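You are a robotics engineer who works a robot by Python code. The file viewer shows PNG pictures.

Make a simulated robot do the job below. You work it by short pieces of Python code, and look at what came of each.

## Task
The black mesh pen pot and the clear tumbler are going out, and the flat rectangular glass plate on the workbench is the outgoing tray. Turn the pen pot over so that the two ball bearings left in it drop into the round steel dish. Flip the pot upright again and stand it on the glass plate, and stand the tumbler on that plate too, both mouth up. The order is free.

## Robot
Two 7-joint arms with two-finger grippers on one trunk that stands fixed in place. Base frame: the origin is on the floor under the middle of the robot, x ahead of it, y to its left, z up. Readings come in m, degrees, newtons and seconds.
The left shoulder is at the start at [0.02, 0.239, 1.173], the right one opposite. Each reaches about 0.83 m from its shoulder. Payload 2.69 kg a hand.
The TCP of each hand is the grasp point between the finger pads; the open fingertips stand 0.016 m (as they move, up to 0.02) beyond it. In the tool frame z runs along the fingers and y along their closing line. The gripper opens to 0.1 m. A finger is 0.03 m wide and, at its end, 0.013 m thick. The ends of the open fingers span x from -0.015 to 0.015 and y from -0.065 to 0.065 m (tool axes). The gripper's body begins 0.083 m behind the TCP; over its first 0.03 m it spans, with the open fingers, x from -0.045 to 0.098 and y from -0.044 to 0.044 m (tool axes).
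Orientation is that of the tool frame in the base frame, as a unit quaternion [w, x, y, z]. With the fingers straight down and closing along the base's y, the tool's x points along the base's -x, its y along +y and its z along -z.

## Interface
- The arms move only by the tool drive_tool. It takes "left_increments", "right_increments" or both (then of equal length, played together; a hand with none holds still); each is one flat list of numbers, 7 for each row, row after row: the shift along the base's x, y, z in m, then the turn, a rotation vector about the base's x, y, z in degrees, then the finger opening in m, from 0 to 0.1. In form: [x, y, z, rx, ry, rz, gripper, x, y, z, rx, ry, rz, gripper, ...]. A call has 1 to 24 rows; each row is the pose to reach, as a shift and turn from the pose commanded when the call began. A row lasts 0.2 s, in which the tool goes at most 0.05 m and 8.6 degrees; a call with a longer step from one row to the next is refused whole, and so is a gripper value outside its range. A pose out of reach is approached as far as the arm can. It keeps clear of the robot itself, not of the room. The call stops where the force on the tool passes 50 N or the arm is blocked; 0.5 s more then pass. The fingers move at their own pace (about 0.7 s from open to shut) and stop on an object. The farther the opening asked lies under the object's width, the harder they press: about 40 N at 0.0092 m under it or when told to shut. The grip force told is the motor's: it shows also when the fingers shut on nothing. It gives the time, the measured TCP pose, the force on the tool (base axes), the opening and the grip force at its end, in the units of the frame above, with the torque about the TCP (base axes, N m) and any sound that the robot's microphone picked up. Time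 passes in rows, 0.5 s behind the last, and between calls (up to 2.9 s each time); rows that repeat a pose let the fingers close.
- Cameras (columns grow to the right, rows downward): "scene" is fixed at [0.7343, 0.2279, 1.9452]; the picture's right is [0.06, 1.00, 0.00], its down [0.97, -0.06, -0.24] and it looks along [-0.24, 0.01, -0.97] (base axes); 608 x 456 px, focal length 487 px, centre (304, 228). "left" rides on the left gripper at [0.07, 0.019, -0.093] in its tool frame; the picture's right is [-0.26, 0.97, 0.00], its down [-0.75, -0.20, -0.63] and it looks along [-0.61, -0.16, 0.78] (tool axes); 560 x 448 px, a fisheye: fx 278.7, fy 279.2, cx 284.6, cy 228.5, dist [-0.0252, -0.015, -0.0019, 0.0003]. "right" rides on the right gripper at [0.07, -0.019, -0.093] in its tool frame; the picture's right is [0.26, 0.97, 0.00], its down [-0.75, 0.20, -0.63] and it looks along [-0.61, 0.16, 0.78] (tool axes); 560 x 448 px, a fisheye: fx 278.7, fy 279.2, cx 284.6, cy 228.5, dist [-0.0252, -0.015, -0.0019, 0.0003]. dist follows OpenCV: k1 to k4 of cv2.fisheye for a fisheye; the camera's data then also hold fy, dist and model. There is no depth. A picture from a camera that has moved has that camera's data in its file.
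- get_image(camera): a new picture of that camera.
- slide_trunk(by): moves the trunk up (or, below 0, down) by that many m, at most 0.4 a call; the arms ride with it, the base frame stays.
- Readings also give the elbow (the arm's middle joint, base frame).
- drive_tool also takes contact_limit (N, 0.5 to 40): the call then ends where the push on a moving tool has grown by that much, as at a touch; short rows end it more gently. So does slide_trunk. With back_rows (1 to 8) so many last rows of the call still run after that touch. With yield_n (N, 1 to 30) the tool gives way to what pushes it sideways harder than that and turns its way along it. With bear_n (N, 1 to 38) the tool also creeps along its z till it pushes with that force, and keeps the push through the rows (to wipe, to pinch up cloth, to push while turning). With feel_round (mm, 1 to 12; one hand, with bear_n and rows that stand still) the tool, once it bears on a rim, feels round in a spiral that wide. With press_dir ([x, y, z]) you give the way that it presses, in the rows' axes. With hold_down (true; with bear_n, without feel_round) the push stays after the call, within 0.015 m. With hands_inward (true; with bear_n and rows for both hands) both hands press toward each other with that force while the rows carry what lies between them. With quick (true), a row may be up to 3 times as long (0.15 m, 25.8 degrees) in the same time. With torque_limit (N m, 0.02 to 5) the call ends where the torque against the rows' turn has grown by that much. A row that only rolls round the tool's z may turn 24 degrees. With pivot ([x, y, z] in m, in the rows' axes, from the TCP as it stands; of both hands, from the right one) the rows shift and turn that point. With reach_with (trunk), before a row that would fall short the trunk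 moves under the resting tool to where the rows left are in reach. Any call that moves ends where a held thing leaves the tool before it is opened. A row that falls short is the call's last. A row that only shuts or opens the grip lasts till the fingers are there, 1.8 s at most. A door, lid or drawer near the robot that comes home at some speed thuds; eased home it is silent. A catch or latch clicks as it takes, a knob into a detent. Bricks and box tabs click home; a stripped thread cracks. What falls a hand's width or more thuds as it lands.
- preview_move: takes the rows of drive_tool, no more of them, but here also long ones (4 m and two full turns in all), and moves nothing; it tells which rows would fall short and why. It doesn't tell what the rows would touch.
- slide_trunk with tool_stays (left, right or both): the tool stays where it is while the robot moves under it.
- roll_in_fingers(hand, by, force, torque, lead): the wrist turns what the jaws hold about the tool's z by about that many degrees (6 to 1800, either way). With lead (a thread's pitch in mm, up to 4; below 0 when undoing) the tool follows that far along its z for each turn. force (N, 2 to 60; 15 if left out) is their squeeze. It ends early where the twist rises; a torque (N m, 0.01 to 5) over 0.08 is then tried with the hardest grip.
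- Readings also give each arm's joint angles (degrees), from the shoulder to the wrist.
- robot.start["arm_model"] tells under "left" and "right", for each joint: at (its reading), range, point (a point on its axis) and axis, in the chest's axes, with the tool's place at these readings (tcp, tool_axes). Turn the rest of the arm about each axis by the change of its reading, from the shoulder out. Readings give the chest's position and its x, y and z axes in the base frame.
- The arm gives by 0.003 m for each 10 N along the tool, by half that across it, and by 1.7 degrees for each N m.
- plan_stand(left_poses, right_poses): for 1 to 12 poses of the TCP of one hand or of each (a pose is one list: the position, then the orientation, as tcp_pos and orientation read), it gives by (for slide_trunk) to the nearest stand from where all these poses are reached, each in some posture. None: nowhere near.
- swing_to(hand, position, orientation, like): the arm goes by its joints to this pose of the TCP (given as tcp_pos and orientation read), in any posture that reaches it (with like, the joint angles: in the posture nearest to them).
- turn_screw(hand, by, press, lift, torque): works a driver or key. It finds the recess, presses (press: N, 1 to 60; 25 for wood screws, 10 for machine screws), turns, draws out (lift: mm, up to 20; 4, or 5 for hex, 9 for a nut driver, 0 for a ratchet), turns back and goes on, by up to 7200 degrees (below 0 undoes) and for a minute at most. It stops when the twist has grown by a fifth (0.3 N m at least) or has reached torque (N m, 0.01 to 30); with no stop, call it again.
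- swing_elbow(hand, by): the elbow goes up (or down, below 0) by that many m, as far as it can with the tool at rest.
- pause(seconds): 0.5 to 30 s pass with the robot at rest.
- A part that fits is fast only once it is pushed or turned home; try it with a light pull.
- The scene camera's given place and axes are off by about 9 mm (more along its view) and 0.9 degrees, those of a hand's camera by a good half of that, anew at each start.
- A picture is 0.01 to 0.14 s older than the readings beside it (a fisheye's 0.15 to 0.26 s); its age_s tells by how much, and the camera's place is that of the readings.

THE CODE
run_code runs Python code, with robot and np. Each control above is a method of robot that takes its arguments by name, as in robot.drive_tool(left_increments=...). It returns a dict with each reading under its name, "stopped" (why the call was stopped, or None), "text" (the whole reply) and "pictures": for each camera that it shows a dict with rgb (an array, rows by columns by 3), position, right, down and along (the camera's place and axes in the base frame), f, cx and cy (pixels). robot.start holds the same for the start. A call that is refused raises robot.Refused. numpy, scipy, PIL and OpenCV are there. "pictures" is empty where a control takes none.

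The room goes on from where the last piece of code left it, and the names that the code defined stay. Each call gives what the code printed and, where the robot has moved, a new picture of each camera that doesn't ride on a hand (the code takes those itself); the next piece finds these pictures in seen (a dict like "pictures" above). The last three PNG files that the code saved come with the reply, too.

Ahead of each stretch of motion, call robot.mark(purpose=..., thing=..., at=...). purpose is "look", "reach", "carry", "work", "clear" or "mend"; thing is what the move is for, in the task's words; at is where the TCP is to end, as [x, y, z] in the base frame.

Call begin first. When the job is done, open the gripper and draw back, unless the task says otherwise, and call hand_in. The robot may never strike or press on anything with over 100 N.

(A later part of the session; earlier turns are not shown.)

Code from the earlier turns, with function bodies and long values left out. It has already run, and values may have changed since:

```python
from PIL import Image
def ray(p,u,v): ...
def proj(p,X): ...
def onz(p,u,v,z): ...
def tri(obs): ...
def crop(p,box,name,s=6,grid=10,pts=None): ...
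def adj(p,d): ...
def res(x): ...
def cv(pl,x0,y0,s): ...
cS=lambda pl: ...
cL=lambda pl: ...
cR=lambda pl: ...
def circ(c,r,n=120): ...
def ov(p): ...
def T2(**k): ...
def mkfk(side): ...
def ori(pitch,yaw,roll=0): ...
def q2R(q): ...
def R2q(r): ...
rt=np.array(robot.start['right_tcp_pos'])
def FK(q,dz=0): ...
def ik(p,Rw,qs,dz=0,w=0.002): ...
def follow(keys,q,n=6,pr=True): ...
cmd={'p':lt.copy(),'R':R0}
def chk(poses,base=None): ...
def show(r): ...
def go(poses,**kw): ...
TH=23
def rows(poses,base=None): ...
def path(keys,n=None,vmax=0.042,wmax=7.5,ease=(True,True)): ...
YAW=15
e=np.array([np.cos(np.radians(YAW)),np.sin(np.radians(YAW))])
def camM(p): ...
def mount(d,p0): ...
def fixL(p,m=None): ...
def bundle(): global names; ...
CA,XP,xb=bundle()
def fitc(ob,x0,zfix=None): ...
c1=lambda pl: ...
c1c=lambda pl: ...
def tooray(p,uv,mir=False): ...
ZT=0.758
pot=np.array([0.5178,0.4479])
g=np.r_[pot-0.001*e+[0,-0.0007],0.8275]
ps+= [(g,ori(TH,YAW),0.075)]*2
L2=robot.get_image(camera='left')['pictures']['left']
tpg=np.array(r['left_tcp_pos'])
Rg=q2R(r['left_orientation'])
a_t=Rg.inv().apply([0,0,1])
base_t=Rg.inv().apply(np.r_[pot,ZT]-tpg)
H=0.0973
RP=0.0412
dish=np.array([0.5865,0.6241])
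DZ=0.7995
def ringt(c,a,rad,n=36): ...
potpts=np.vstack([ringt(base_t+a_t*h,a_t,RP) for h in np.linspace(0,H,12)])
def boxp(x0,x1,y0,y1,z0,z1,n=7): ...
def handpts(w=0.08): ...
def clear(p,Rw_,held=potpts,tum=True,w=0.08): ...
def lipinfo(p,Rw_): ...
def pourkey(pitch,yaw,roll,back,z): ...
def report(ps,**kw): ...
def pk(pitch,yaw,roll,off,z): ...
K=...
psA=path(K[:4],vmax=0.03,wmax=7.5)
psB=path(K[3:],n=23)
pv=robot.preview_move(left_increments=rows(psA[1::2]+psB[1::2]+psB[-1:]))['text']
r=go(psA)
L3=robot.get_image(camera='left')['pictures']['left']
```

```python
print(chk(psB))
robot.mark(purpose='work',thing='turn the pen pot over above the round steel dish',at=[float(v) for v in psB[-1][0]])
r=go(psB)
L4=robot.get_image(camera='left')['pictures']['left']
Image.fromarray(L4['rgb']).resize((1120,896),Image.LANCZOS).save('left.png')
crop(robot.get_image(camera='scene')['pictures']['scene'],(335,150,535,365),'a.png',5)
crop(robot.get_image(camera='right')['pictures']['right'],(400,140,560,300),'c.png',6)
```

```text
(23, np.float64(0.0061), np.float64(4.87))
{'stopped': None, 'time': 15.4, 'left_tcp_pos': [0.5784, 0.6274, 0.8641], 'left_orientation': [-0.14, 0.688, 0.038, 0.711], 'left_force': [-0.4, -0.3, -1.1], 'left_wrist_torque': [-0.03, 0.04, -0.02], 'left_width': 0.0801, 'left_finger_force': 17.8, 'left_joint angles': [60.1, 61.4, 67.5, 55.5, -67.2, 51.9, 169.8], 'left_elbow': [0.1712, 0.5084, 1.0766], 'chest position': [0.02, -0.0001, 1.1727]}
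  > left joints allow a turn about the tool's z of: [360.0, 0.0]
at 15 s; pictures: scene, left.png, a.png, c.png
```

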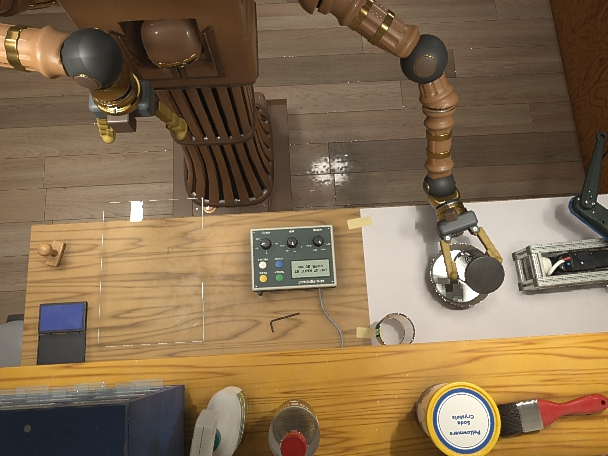

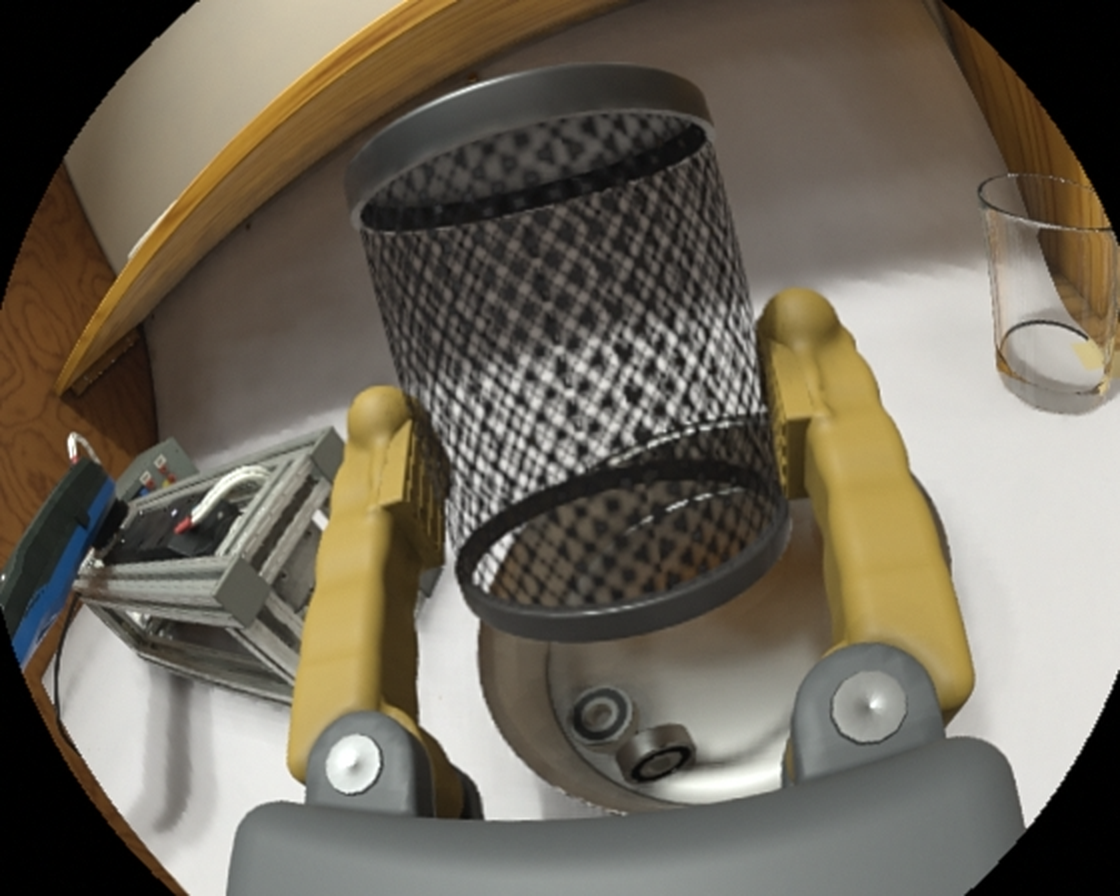

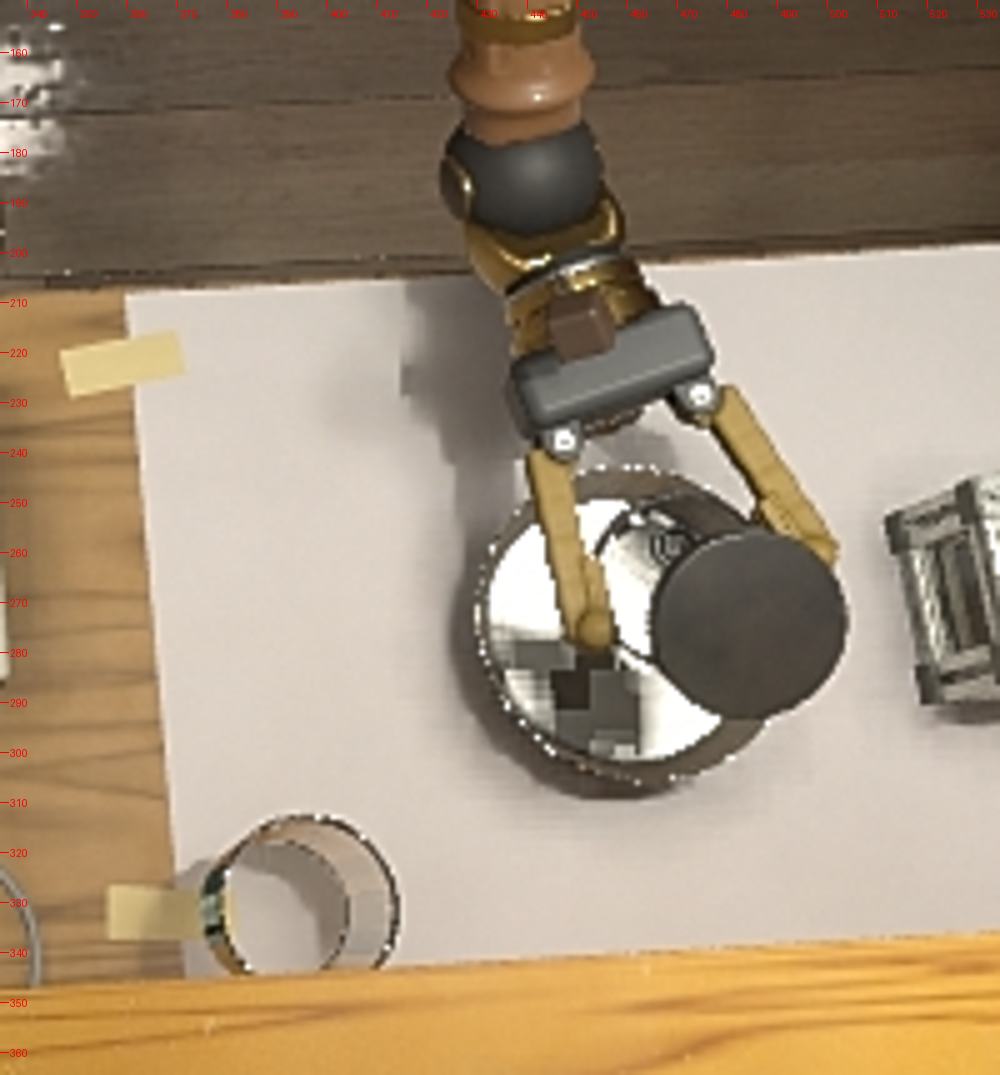

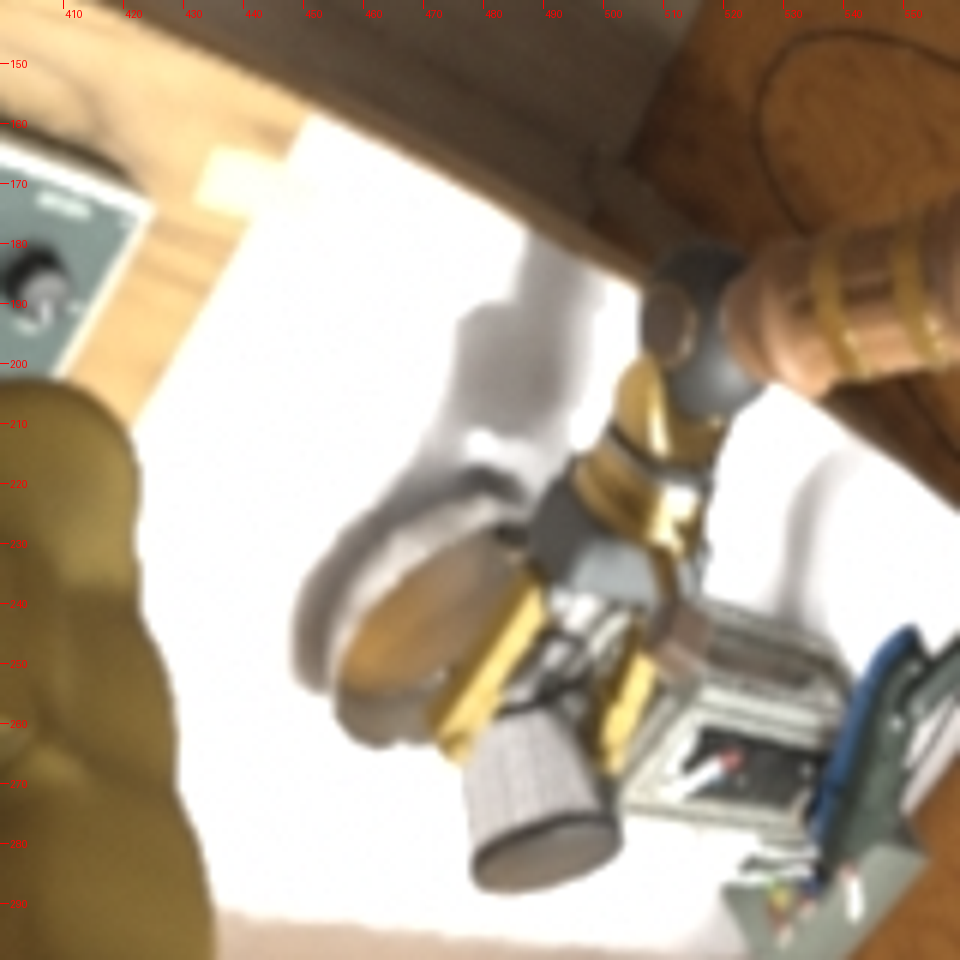

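```python
potT=np.array([0.612,-0.148]); YP=-29
off=ori(TH,YP).apply(base_t); tgt=np.r_[potT-off[:2],0.0]; zrest=0.763-off[2]
print('off',off,'zrest',zrest)
KC=[(*cmd['p'],-3,14,-172,.075),(0.575,0.612,0.892,3,13,-152,.075),(0.555,0.53,0.92,12,10,-98,.075),(0.545,0.40,0.93,20,4,-38,.075),(0.545,0.26,0.93,TH,-4,-3,.075),
    (0.555,0.11,0.925,TH,-14,0,.075),(0.59,-0.07,0.895,TH,-25,0,.075),(tgt[0],tgt[1],zrest+0.014,TH,YP,0,.075)]
psC=path(KC,vmax=0.044,wmax=8.0); print(chk(psC))
def segd(a,b,P_):
    t=np.clip((P_-a)@(b-a)/((b-a)@(b-a)),0,1); return np.linalg.norm(a+np.outer(t,b-a)-P_,axis=1).min()
RH=rt+q2R(robot.start['right_orientation']).apply(handpts(0.1))
def armcheck(ps,q,**kw):
    for p,Rw_,w in ps:
        q,er,J=ik(p,Rw_,q); c=clear(p,Rw_,**kw)
        print(p.round(3),' | '.join(nm+' '+min(d,key=d.get)+' %.3f'%min(d.values()) for nm,d in c.items()),'q',q.round(0),'err %.2f'%er,'toRight %.3f'%min(segd(J[3],J[5],RH),segd(J[1],J[3],RH),segd(J[5],p,RH)))
    return q
qe=armcheck(psC,np.array(r['left_joint angles']))
print(robot.preview_move(left_increments=rows(psC[1::2]+psC[-1:]))['text'])
```

```text
off [ 0.004  -0.0012 -0.0697] zrest 0.8326935883616408
(35, np.float64(0.0436), np.float64(7.93))
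[0.582 0.626 0.868] held dish 0.025 | hand dish 0.019 q [ 61.  62.  67.  57. -67.  51. 167.] err 0.00 toRight 0.321
[0.58  0.622 0.877] held dish 0.032 | hand dish 0.028 q [ 64.  65.  67.  62. -66.  48. 158.] err 0.00 toRight 0.321
[0.577 0.616 0.887] held dish 0.040 | hand dish 0.040 q [ 67.  68.  66.  68. -65.  45. 147.] err 0.00 toRight 0.321
[0.574 0.609 0.895] held dish 0.045 | hand dish 0.049 q [ 70.  71.  65.  72. -63.  42. 135.] err 0.00 toRight 0.321
[0.571 0.6   0.9  ] held dish 0.050 | hand dish 0.048 q [ 72.  72.  65.  76. -60.  41. 124.] err 0.00 toRight 0.321
[0.567 0.589 0.905] held dish 0.054 | hand dish 0.048 q [ 74.  74.  64.  80. -57.  39. 112.] err 0.00 toRight 0.321
[0.564 0.577 0.91 ] held dish 0.059 | hand dish 0.049 q [ 77.  75.  63.  84. -54.  38.  99.] err 0.00 toRight 0.321
[0.561 0.565 0.913] held dish 0.063 | hand dish 0.049 q [ 79.  77.  62.  88. -51.  38.  87.] err 0.00 toRight 0.321
[0.558 0.551 0.916] held dish 0.068 | hand dish 0.051 q [ 81.  77.  60.  91. -47.  38.  75.] err 0.00 toRight 0.321
[0.556 0.538 0.919] held tum 0.073 | hand dish 0.054 q [ 83.  78.  59.  94. -44.  38.  63.] err 0.00 toRight 0.321
[0.554 0.524 0.921] held tum 0.069 | hand dish 0.058 q [ 85.  78.  57.  97. -40.  38.  52.] err 0.00 toRight 0.321
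[0.552 0.51  0.923] held tum 0.066 | hand dish 0.064 q [ 88.  78.  56. 100. -37.  38.  40.] err 0.00 toRight 0.321
[0.551 0.496 0.925] held tum 0.065 | hand dish 0.071 q [ 90.  78.  54. 102. -33.  38.  29.] err 0.00 toRight 0.321
[0.549 0.481 0.926] held tum 0.065 | hand dish 0.080 q [ 92.  78.  52. 105. -30.  39.  18.] err 0.00 toRight 0.321
[0.548 0.465 0.928] held tum 0.068 | hand instr 0.079 q [ 94.  77.  51. 107. -27.  40.   8.] err 0.00 toRight 0.321
[0.546 0.448 0.929] held tum 0.072 | hand instr 0.072 q [ 97.  76.  49. 109. -24.  41.  -2.] err 0.00 toRight 0.321
[0.546 0.429 0.93 ] held instr 0.075 | hand instr 0.066 q [ 99.  75.  46. 112. -22.  43. -11.] err 0.00 toRight 0.321
[0.545 0.409 0.93 ] held instr 0.063 | hand instr 0.060 q [101.  73.  44. 113. -19.  45. -19.] err 0.00 toRight 0.321
[0.545 0.388 0.93 ] held instr 0.053 | hand instr 0.054 q [102.  70.  42. 115. -18.  47. -27.] err 0.00 toRight 0.321
[0.545 0.367 0.93 ] held instr 0.045 | hand instr 0.051 q [104.  67.  40. 117. -16.  49. -34.] err 0.00 toRight 0.321
[0.545 0.345 0.93 ] held instr 0.040 | hand instr 0.049 q [105.  64.  38. 118. -15.  51. -40.] err 0.00 toRight 0.321
[0.545 0.32  0.93 ] held instr 0.037 | hand instr 0.049 q [106.  59.  37. 119. -13.  54. -46.] err 0.00 toRight 0.304
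[0.545 0.284 0.93 ] held instr 0.037 | hand instr 0.050 q [107.  53.  36. 120. -11.  57. -51.] err 0.00 toRight 0.279
[0.545 0.24  0.93 ] held instr 0.039 | hand instr 0.051 q [105.  47.  38. 121.  -9.  60. -53.] err 0.00 toRight 0.251
[0.548 0.197 0.929] held instr 0.026 | hand instr 0.050 q [104.  41.  40. 120.  -7.  62. -54.] err 0.00 toRight 0.226
[0.551 0.153 0.927] held instr 0.013 | hand instr 0.049 q [102.  35.  42. 118.  -5.  63. -55.] err 0.00 toRight 0.204
[0.555 0.11  0.925] held instr 0.013 | hand instr 0.047 q [101.  29.  44. 115.  -3.  63. -55.] err 0.00 toRight 0.183
[0.561 0.067 0.921] held instr 0.034 | hand instr 0.044 q [ 99.  23.  47. 111.  -1.  62. -56.] err 0.00 toRight 0.164
[0.569 0.024 0.916] held instr 0.061 | hand instr 0.041 q [ 97.  17.  48. 106.   1.  60. -56.] err 0.00 toRight 0.146
[ 0.578 -0.018  0.908] held tab 0.080 | hand instr 0.061 q [ 95.  11.  50.  99.   2.  57. -57.] err 0.00 toRight 0.131
[ 0.588 -0.059  0.898] held tab 0.070 | hand tab 0.082 q [ 93.   5.  51.  91.   3.  53. -58.] err 0.00 toRight 0.119
[ 0.596 -0.099  0.882] held tab 0.054 | hand tab 0.066 q [ 89.  -1.  51.  81.   3.  48. -58.] err 0.00 toRight 0.111
[ 0.603 -0.125  0.864] held tab 0.036 | hand tab 0.048 q [ 86.  -5.  51.  73.   2.  45. -58.] err 0.00 toRight 0.111
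[ 0.606 -0.14   0.852] held tab 0.024 | hand tab 0.036 q [ 83.  -8.  51.  67.   1.  42. -58.] err 0.00 toRight 0.112
[ 0.608 -0.147  0.847] held tab 0.019 | hand tab 0.031 q [ 82.  -9.  51.  64.   1.  41. -58.] err 0.00 toRight 0.112
every row is in reach
at 15 s; pictures: scene
```

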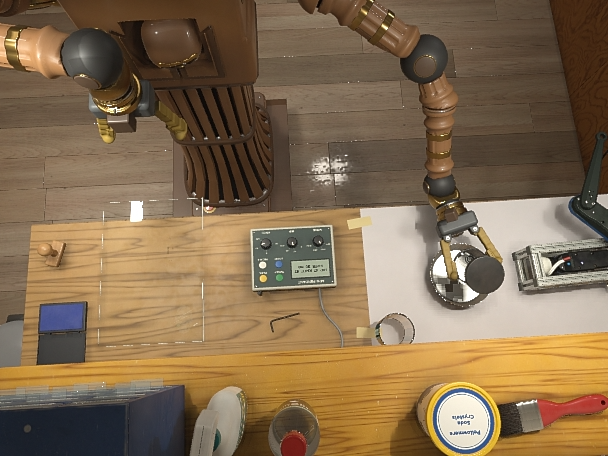

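```python
KC1=[(*cmd['p'],-3,14,-172,.075),(0.575,0.612,0.892,3,13,-152,.075),(0.552,0.53,0.92,12,10,-98,.075),(0.535,0.42,0.933,20,5,-40,.075),(0.528,0.30,0.938,TH,-2,-12,.075)]
KC2=[KC1[-1],(0.53,0.21,0.94,TH,-8,0,.075),(0.54,0.11,0.936,TH,-14,0,.075),(0.585,-0.07,0.90,TH,-25,0,.075),(tgt[0],tgt[1],zrest+0.014,TH,YP,0,.075)]
p1=path(KC1,vmax=0.044,wmax=8.2); p2=path(KC2,vmax=0.044,wmax=8.0)
print(chk(p1),chk(p2,{'p':p1[-1][0],'R':p1[-1][1]}))
mn=min(min(d.values()) for p,Rw_,w in (p1[3:]+p2[:-3]) for d in clear(p,Rw_).values()); print('min clearance',mn)
assert mn>0.028 and len(p1)<=24
robot.mark(purpose='carry',thing='black mesh pen pot',at=[float(tgt[0]),float(tgt[1]),float(zrest)])
r=go(p1)
if not r['stopped']: r=go(p2)
L5=robot.get_image(camera='left')['pictures']['left']
Image.fromarray(L5['rgb']).resize((1120,896),Image.LANCZOS).save('left.png')
S5=robot.get_image(camera='scene')['pictures']['scene']; crop(S5,(60,150,535,365),'a.png',3)
R5=robot.get_image(camera='right')['pictures']['right']; Image.fromarray(R5['rgb']).resize((1120,896),Image.LANCZOS).save('right.png')
```

```text
(24, np.float64(0.0313), np.float64(7.82)) (14, np.float64(0.0425), np.float64(6.47))
min clearance 0.029403653887233205
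{'stopped': None, 'time': 20.8, 'left_tcp_pos': [0.5251, 0.2988, 0.9393], 'left_orientation': [0.549, -0.073, 0.83, -0.069], 'left_force': [-0.2, 1.1, -0.5], 'left_wrist_torque': [0.03, 0.0, -0.01], 'left_width': 0.0801, 'left_finger_force': 17.9, 'left_joint angles': [108.3, 59.9, 35.6, 124.6, -12.5, 56.2, -47.6], 'left_elbow': [0.1943, 0.5117, 1.2082], 'chest position': [0.0212, 0.0001, 1.1754]}
  > left joints allow a turn about the tool's z of: [210.0, -280.0]
{'stopped': None, 'time': 24.8, 'left_tcp_pos': [0.6034, -0.1455, 0.8459], 'left_orientation': [0.537, 0.209, 0.805, -0.14], 'left_force': [0.0, 0.3, -0.2], 'left_wrist_torque': [0.01, -0.01, -0.01], 'left_width': 0.0801, 'left_finger_force': 17.8, 'left_joint angles': [83.2, -9.6, 48.7, 65.7, 0.4, 41.6, -55.3], 'left_elbow': [0.3303, 0.1632, 1.1164], 'chest position': [0.0215, -0.0011, 1.1738]}
  > left joints allow a turn about the tool's z of: [50.0, -190.0]
at 25 s; pictures: scene, left.png, a.png, right.png
```

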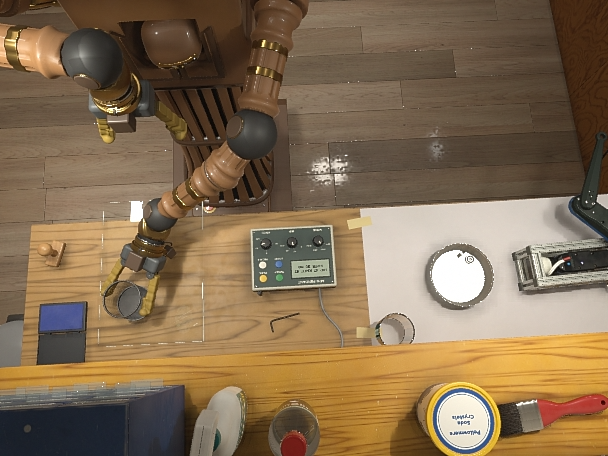

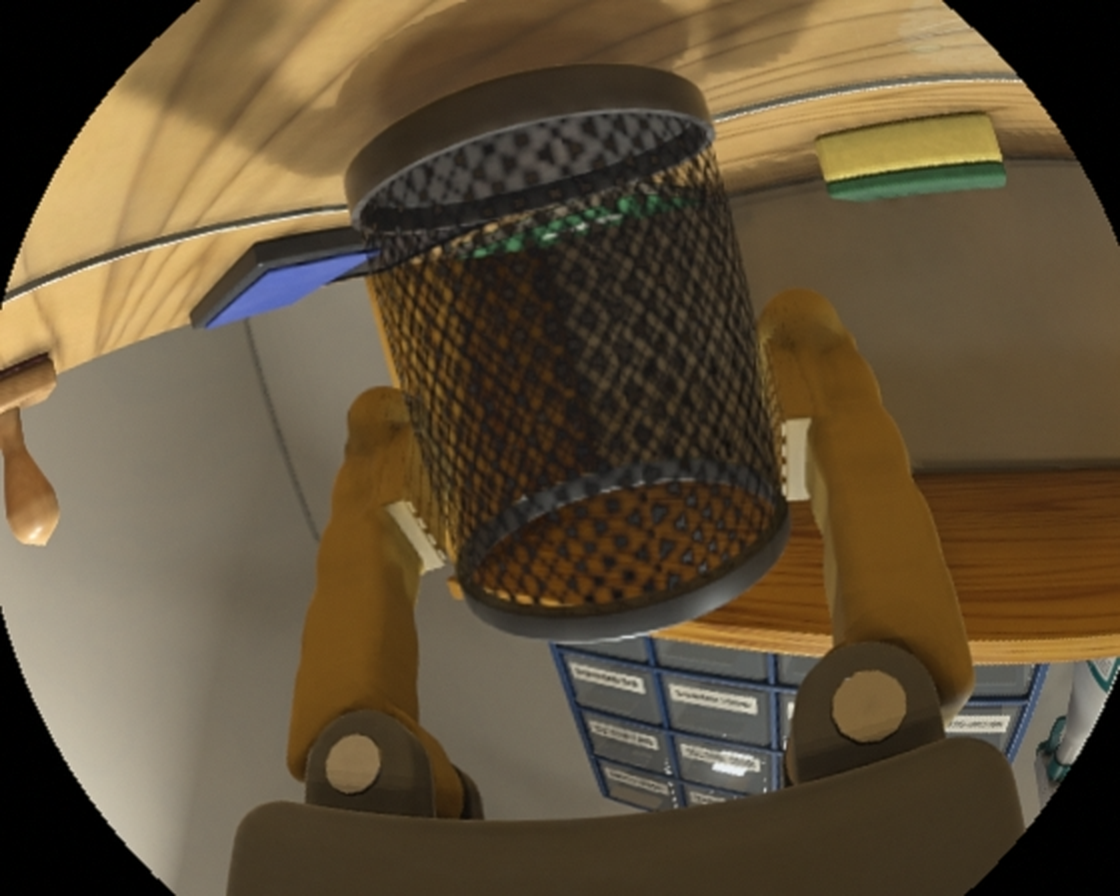

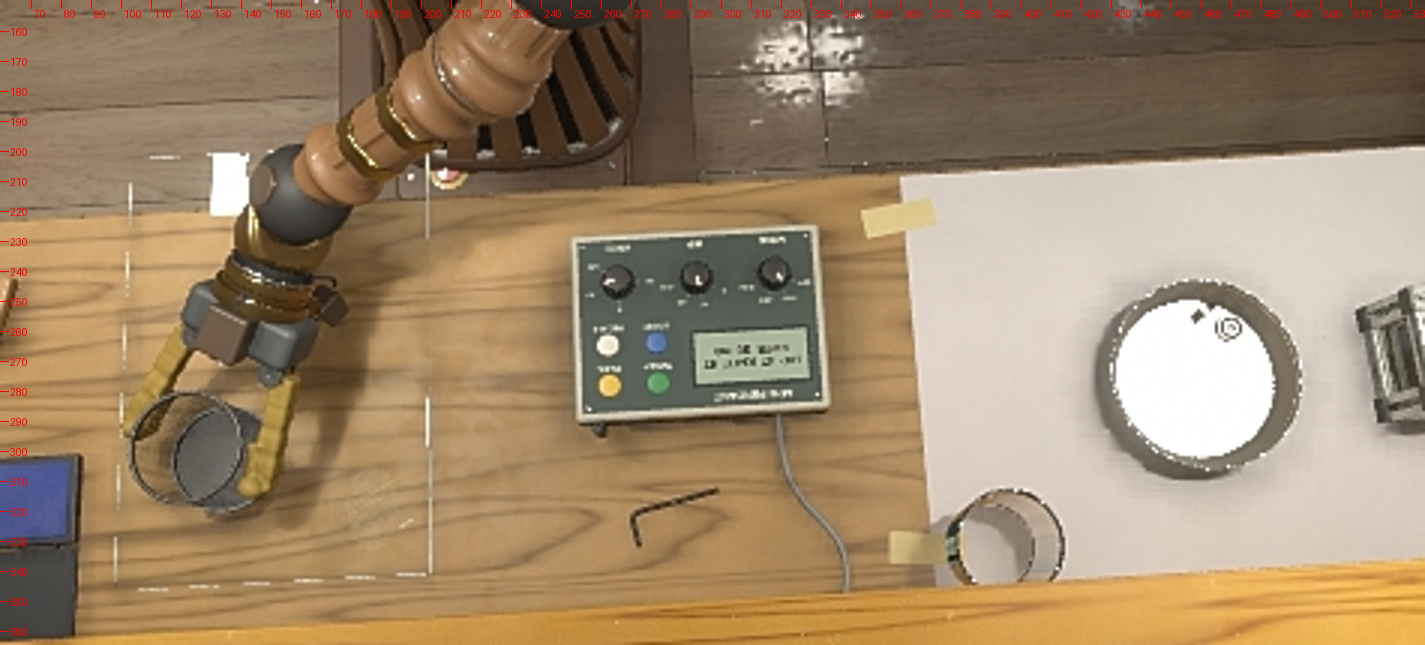

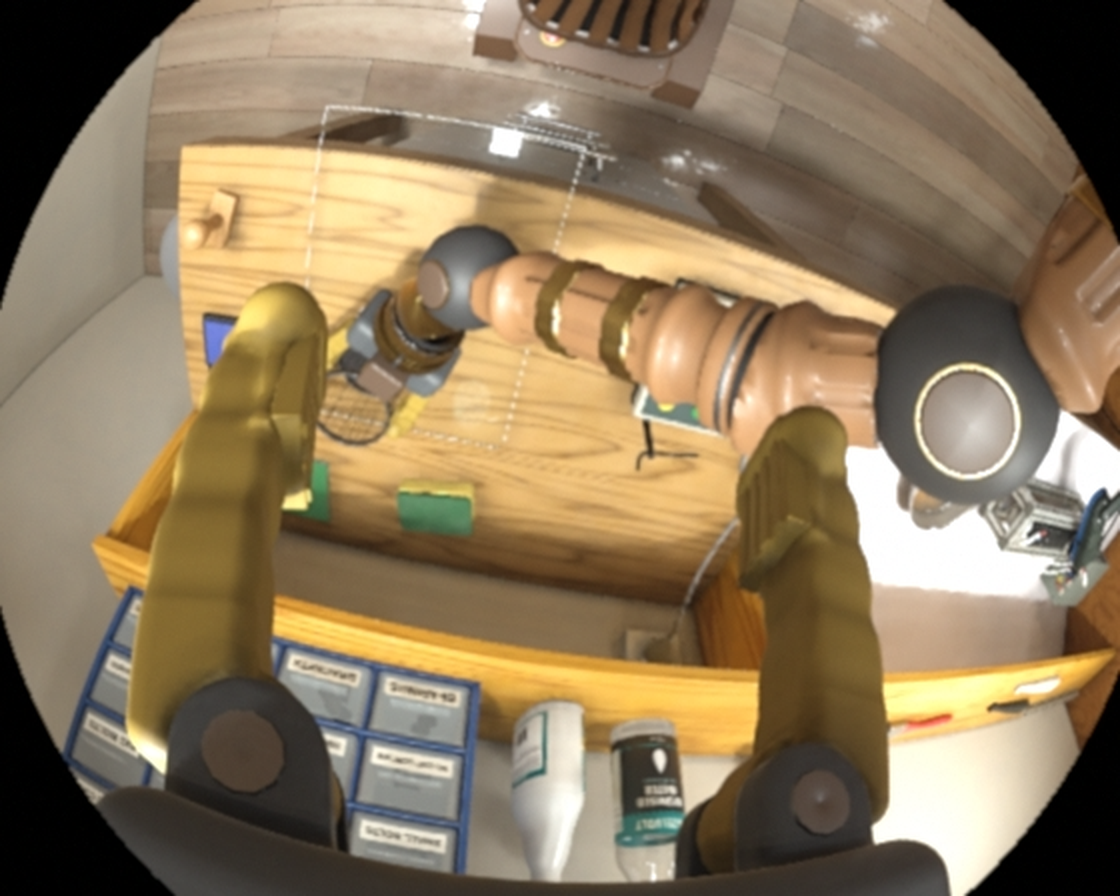

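```python
p0=cmd['p'].copy()
zs=[0.842,0.838,0.8355,0.8335,0.832,0.8305,0.829,0.8275,0.826]
r=go([(np.r_[p0[:2],z],cmd['R'],0.075) for z in zs],contact_limit=3)
L6=robot.get_image(camera='left')['pictures']['left']
Image.fromarray(L6['rgb']).resize((1120,896),Image.LANCZOS).save('left.png')
```

```text
{'stopped': "stopped in row 9 (left hand): the force on the tool changed by as much as was asked; the commanded pose now lies on the row's line, as far along as the tool got", 'time': 27.1, 'left_tcp_pos': [0.6058, -0.1451, 0.8307], 'left_orientation': [0.536, 0.209, 0.806, -0.141], 'left_force': [-0.5, 0.3, -1.1], 'left_wrist_torque': [-0.03, 0.03, 0.0], 'left_width': 0.0801, 'left_finger_force': 18.4, 'left_joint angles': [80.1, -9.7, 49.2, 62.8, -2.0, 40.8, -55.3], 'left_elbow': [0.327, 0.1593, 1.1018], 'chest position': [0.0207, -0.0005, 1.1731]}
  > left joints allow a turn about the tool's z of: [50.0, -190.0]
  > stopped in row 9 (left hand): the force on the tool changed by as much as was asked; the commanded pose now lies on the row's line, as far along as the tool got
at 27 s; pictures: scene, left.png
```

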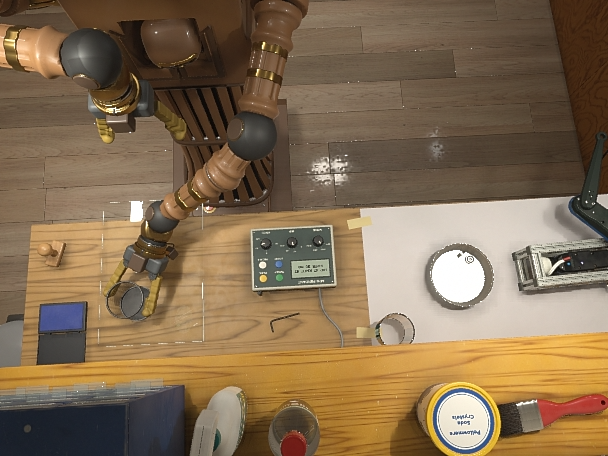

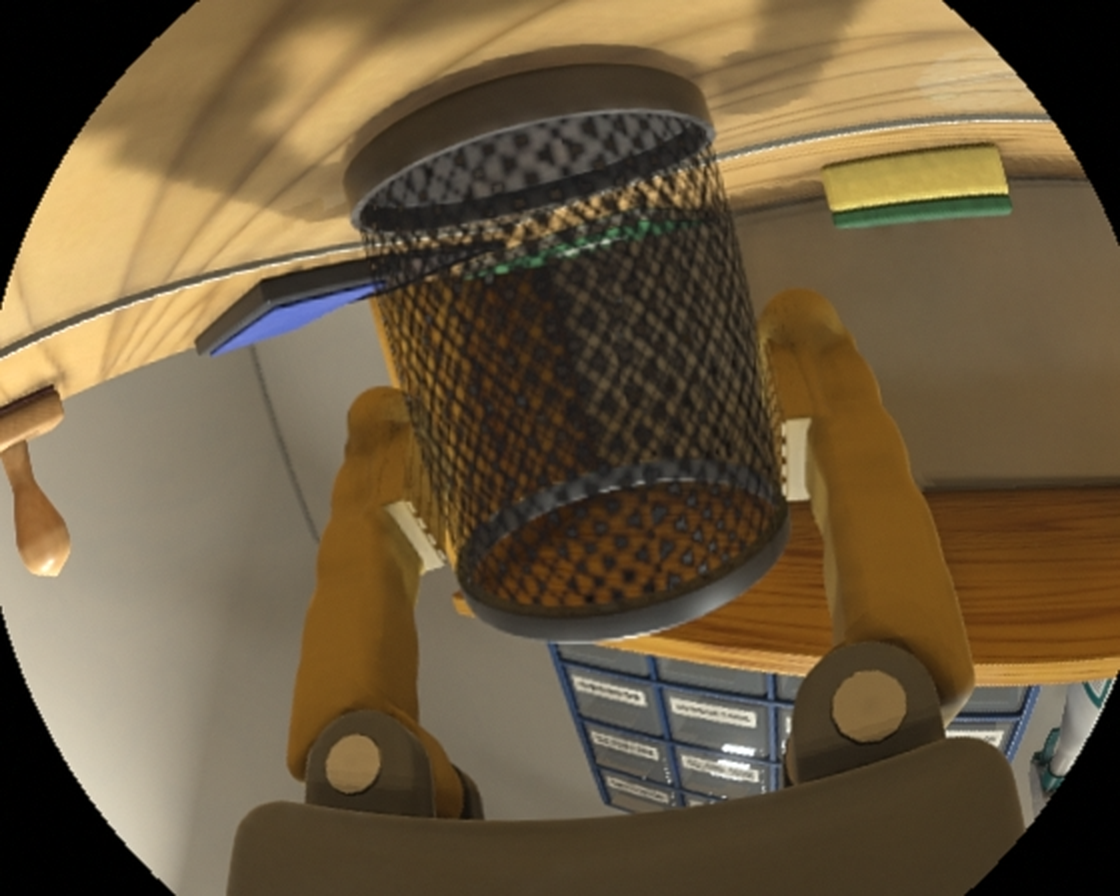

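```python
cmd['p']=np.r_[p0[:2],0.8305]; cmd['R']=ori(TH,YP)
L2a,L4a=fixL(L2),fixL(L4)
print('div foot',tri([(CA['L'],293.5,229.5),(CA['L1'],200.5,134.5)]), onz(CA['L'],293.5,229.5,ZT), onz(CA['L'],300,229.3,ZT), onz(CA['L1'],212,131.7,ZT))
dv=[np.array([[xx,yy,zz] for zz in np.linspace(ZT,0.99,25)]) for xx,yy in [(0.745,0.359),(0.745,0.375)]]
crop(L4a,(470,10,560,230),'a.png',6,pts=ov(L4a)+[(proj(L4a,d),(0,255,0)) for d in dv])
crop(CA['L1'],(170,110,290,300),'b.png',6,pts=[(proj(CA['L1'],d),(0,255,0)) for d in dv])
```

```text
div foot (array([0.7486, 0.3589, 0.7564]), [0.00020796995718757333, 0.0002079699571875185]) [0.7473 0.3594 0.758 ] [0.7507 0.3744 0.758 ] [0.7451 0.3774 0.758 ]
at 27 s; pictures: a.png, b.png
```

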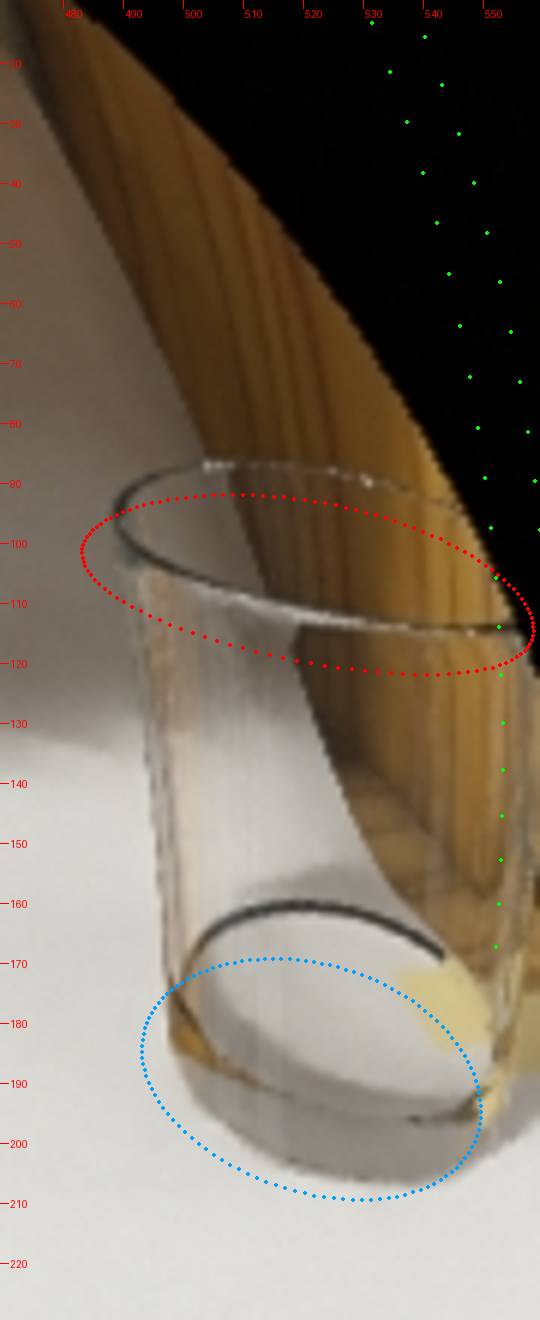

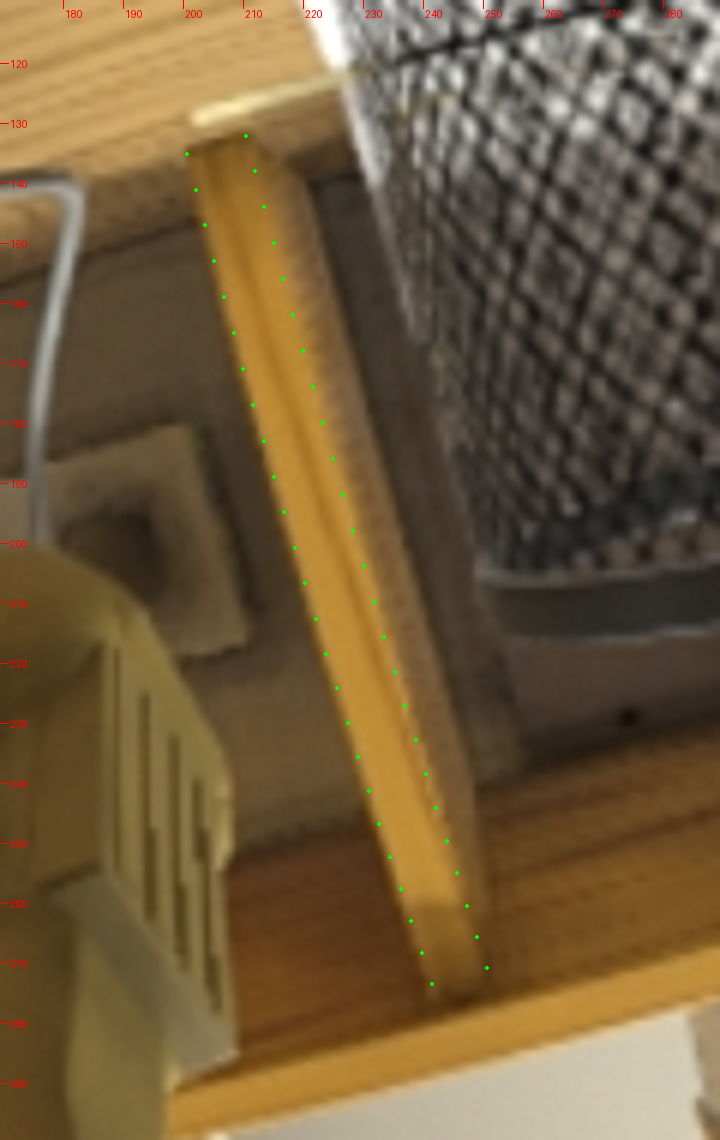

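```python
tum=np.array([0.710,0.4456]); TT=26; YT=6
eT=np.array([np.cos(np.radians(YT)),np.sin(np.radians(YT))]); eP=np.array([np.cos(np.radians(YP)),np.sin(np.radians(YP))])
c=cmd['p'].copy()
preT=np.r_[tum-0.085*eT,0.846]
KD=[(*c,TH,YP,0,.1),(*(c[:2]-0.045*eP),0.842,TH,YP,0,.1),(*(c[:2]-0.085*eP),0.868,TH,YP+2,0,.1),(0.515,0.02,0.912,TH+1,-18,0,.1),(0.52,0.18,0.918,TT,-7,0,.1),(0.55,0.35,0.905,TT,2,0,.1),(0.592,0.425,0.872,TT,YT,0,.1),(*preT,TT,YT,0,.1)]
pD=path(KD,vmax=0.044); print(chk(pD))
potc=np.array([0.6095,-0.1465])
def potclr(p,Rw_,cen,w=0.1):
    W=p+Rw_.apply(handpts(w)); rr=np.linalg.norm(W[:,:2]-cen,axis=1); return np.hypot(np.maximum(rr-0.0412,0),np.maximum(W[:,2]-0.859,0)).min()
print([round(potclr(p,Rw_,potc),3) for p,Rw_,w in pD[:9]])
qe=armcheck(pD,np.array(r['left_joint angles']),held=None,w=0.1)
gT=np.r_[tum-0.001*eT,0.826]
print(clear(gT,ori(TT,YT),held=None,tum=False,w=0.1))
print(robot.preview_move(left_increments=rows(pD[1::2]+[pD[-1],(gT,ori(TT,YT),.1),(gT+[-0.02,0,0.04],ori(TT,YT),.1)]))['text'])
```

```text
(19, np.float64(0.0428), np.float64(3.13))
[np.float64(0.008), np.float64(0.012), np.float64(0.035), np.float64(0.053), np.float64(0.074), np.float64(0.096), np.float64(0.122), np.float64(0.153), np.float64(0.188)]
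[ 0.595 -0.14   0.833] hand tab 0.017 q [ 81.  -9.  49.  67.  -1.  43. -56.] err 0.00 toRight 0.120
[ 0.57  -0.126  0.841] hand tab 0.026 q [ 84.  -5.  49.  77.  -2.  50. -55.] err 0.00 toRight 0.122
[ 0.537 -0.11   0.864] hand tab 0.048 q [ 88.  -2.  50.  90.   1.  59. -56.] err 0.00 toRight 0.116
[ 0.524 -0.076  0.885] hand tab 0.070 q [ 91.   3.  50. 100.   2.  65. -56.] err 0.00 toRight 0.116
[ 0.518 -0.037  0.9  ] hand instr 0.077 q [ 94.   8.  49. 108.   3.  68. -56.] err 0.00 toRight 0.123
[0.515 0.005 0.91 ] hand instr 0.053 q [ 97.  14.  48. 114.   3.  70. -55.] err 0.00 toRight 0.135
[0.515 0.047 0.914] hand instr 0.046 q [ 98.  19.  46. 118.   2.  71. -54.] err 0.00 toRight 0.152
[0.516 0.09  0.916] hand instr 0.051 q [100.  25.  44. 121.   1.  71. -54.] err 0.00 toRight 0.170
[0.518 0.133 0.917] hand instr 0.054 q [102.  30.  41. 123.  -0.  70. -53.] err 0.00 toRight 0.189
[0.52  0.175 0.918] hand instr 0.056 q [104.  36.  38. 124.  -2.  68. -53.] err 0.00 toRight 0.210
[0.523 0.218 0.917] hand instr 0.055 q [106.  42.  35. 124.  -5.  65. -53.] err 0.00 toRight 0.235
[0.529 0.26  0.915] hand instr 0.051 q [108.  47.  33. 123.  -7.  61. -53.] err 0.00 toRight 0.263
[0.537 0.302 0.911] hand instr 0.044 q [109.  52.  30. 120. -10.  56. -52.] err 0.00 toRight 0.294
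[0.548 0.343 0.906] hand instr 0.035 q [110.  56.  29. 115. -12.  51. -52.] err 0.00 toRight 0.321
[0.562 0.382 0.897] hand instr 0.025 q [109.  58.  29. 109. -14.  46. -49.] err 0.00 toRight 0.321
[0.582 0.416 0.88 ] hand instr 0.036 q [105.  57.  30. 101. -16.  42. -45.] err 0.00 toRight 0.321
[0.604 0.431 0.863] hand instr 0.044 q [100.  54.  33.  92. -19.  38. -41.] err 0.00 toRight 0.321
[0.619 0.436 0.851] hand tab 0.042 q [ 96.  52.  35.  87. -21.  36. -38.] err 0.00 toRight 0.321
[0.625 0.437 0.846] hand tab 0.036 q [ 95.  51.  36.  84. -21.  35. -37.] err 0.00 toRight 0.321
{'hand': {'tab': np.float64(0.016302988646174965), 'dish': np.float64(0.06373739778609631), 'frame': np.float64(0.24669560266063686), 'shelf': np.float64(0.11190593492925255), 'div': np.float64(0.00405151981398244), 'instr': np.float64(0.05845174639735399)}}
every row is in reach
at 27 s; pictures: scene
```

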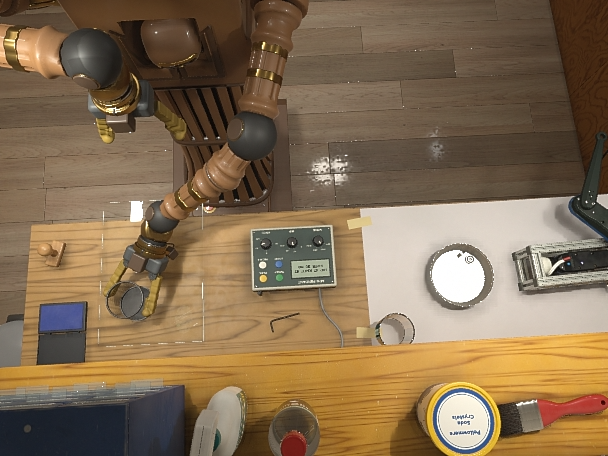

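```python
YT=0; eT=np.array([1.,0]); preT=np.r_[tum-0.085*eT,0.846]; gT=np.r_[tum-0.001*eT,0.826]
KD=[(*c,TH,YP,0,.1),(*(c[:2]-0.045*eP),0.842,TH,YP,0,.1),(*(c[:2]-0.085*eP),0.868,TH,YP+2,0,.1),(0.515,0.02,0.912,TH+1,-18,0,.1),(0.52,0.18,0.92,TT,-9,0,.1),(0.548,0.36,0.91,TT,-2,0,.1),(0.59,0.436,0.874,TT,YT,0,.1),(*preT,TT,YT,0,.1)]
pD=path(KD,vmax=0.044); print(chk(pD), min(min(clear(p,Rw_,held=None,w=.1)['hand'].values()) for p,Rw_,w in pD[2:]))
print(clear(gT,ori(TT,YT),held=None,tum=False,w=0.1))
pv=robot.preview_move(left_increments=rows(pD[1::2]+[pD[-1],(gT+[0.004,0,0],ori(TT,YT),.1),(gT+[-0.02,0,0.04],ori(TT,YT),.1)]))['text']; print(pv)
assert 'every row' in pv
robot.mark(purpose='clear',thing='black mesh pen pot',at=[float(v) for v in pD[2][0]])
r=go([(c,ori(TH,YP),0.1)]+pD[:3])
robot.mark(purpose='reach',thing='clear tumbler',at=[float(v) for v in gT])
if not r['stopped']: r=go(pD[3:])
L7=robot.get_image(camera='left')['pictures']['left']
Image.fromarray(L7['rgb']).resize((1120,896),Image.LANCZOS).save('left.png')
S7=robot.get_image(camera='scene')['pictures']['scene']; crop(S7,(60,150,535,365),'a.png',3)
R7=robot.get_image(camera='right')['pictures']['right']; Image.fromarray(R7['rgb']).resize((1120,896),Image.LANCZOS).save('right.png')
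```

```text
(19, np.float64(0.0436), np.float64(2.95)) 0.03630298864617498
{'hand': {'tab': np.float64(0.016302988646174965), 'dish': np.float64(0.05850073863899678), 'frame': np.float64(0.24739999999999995), 'shelf': np.float64(0.11529221903254698), 'div': np.float64(0.011448551872180524), 'instr': np.float64(0.06097783483018507)}}
every row is in reach
{'stopped': None, 'time': 29.3, 'left_tcp_pos': [0.5343, -0.1046, 0.8648], 'left_orientation': [0.537, 0.198, 0.809, -0.133], 'left_force': [-0.6, 0.0, 0.5], 'left_wrist_torque': [0.0, -0.01, -0.04], 'left_width': 0.0994, 'left_finger_force': 0.0, 'left_joint angles': [88.6, -1.4, 49.0, 91.9, -0.1, 59.2, -54.8], 'left_elbow': [0.343, 0.2102, 1.1479], 'chest position': [0.0206, -0.0004, 1.1732]}
  > left joints allow a turn about the tool's z of: [60.0, -230.0]
{'stopped': None, 'time': 33.1, 'left_tcp_pos': [0.6214, 0.4444, 0.8472], 'left_orientation': [0.531, 0.0, 0.847, 0.001], 'left_force': [-0.7, 0.3, -0.4], 'left_wrist_torque': [0.0, 0.0, 0.04], 'left_width': 0.0994, 'left_finger_force': 0.3, 'left_joint angles': [93.8, 55.4, 38.2, 83.0, -34.5, 28.6, -31.2], 'left_elbow': [0.2223, 0.493, 1.1581], 'chest position': [0.0207, 0.0009, 1.1692]}
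  > left joints allow a turn about the tool's z of: [300.0, -320.0]
at 33 s; pictures: scene, left.png, a.png, right.png
```

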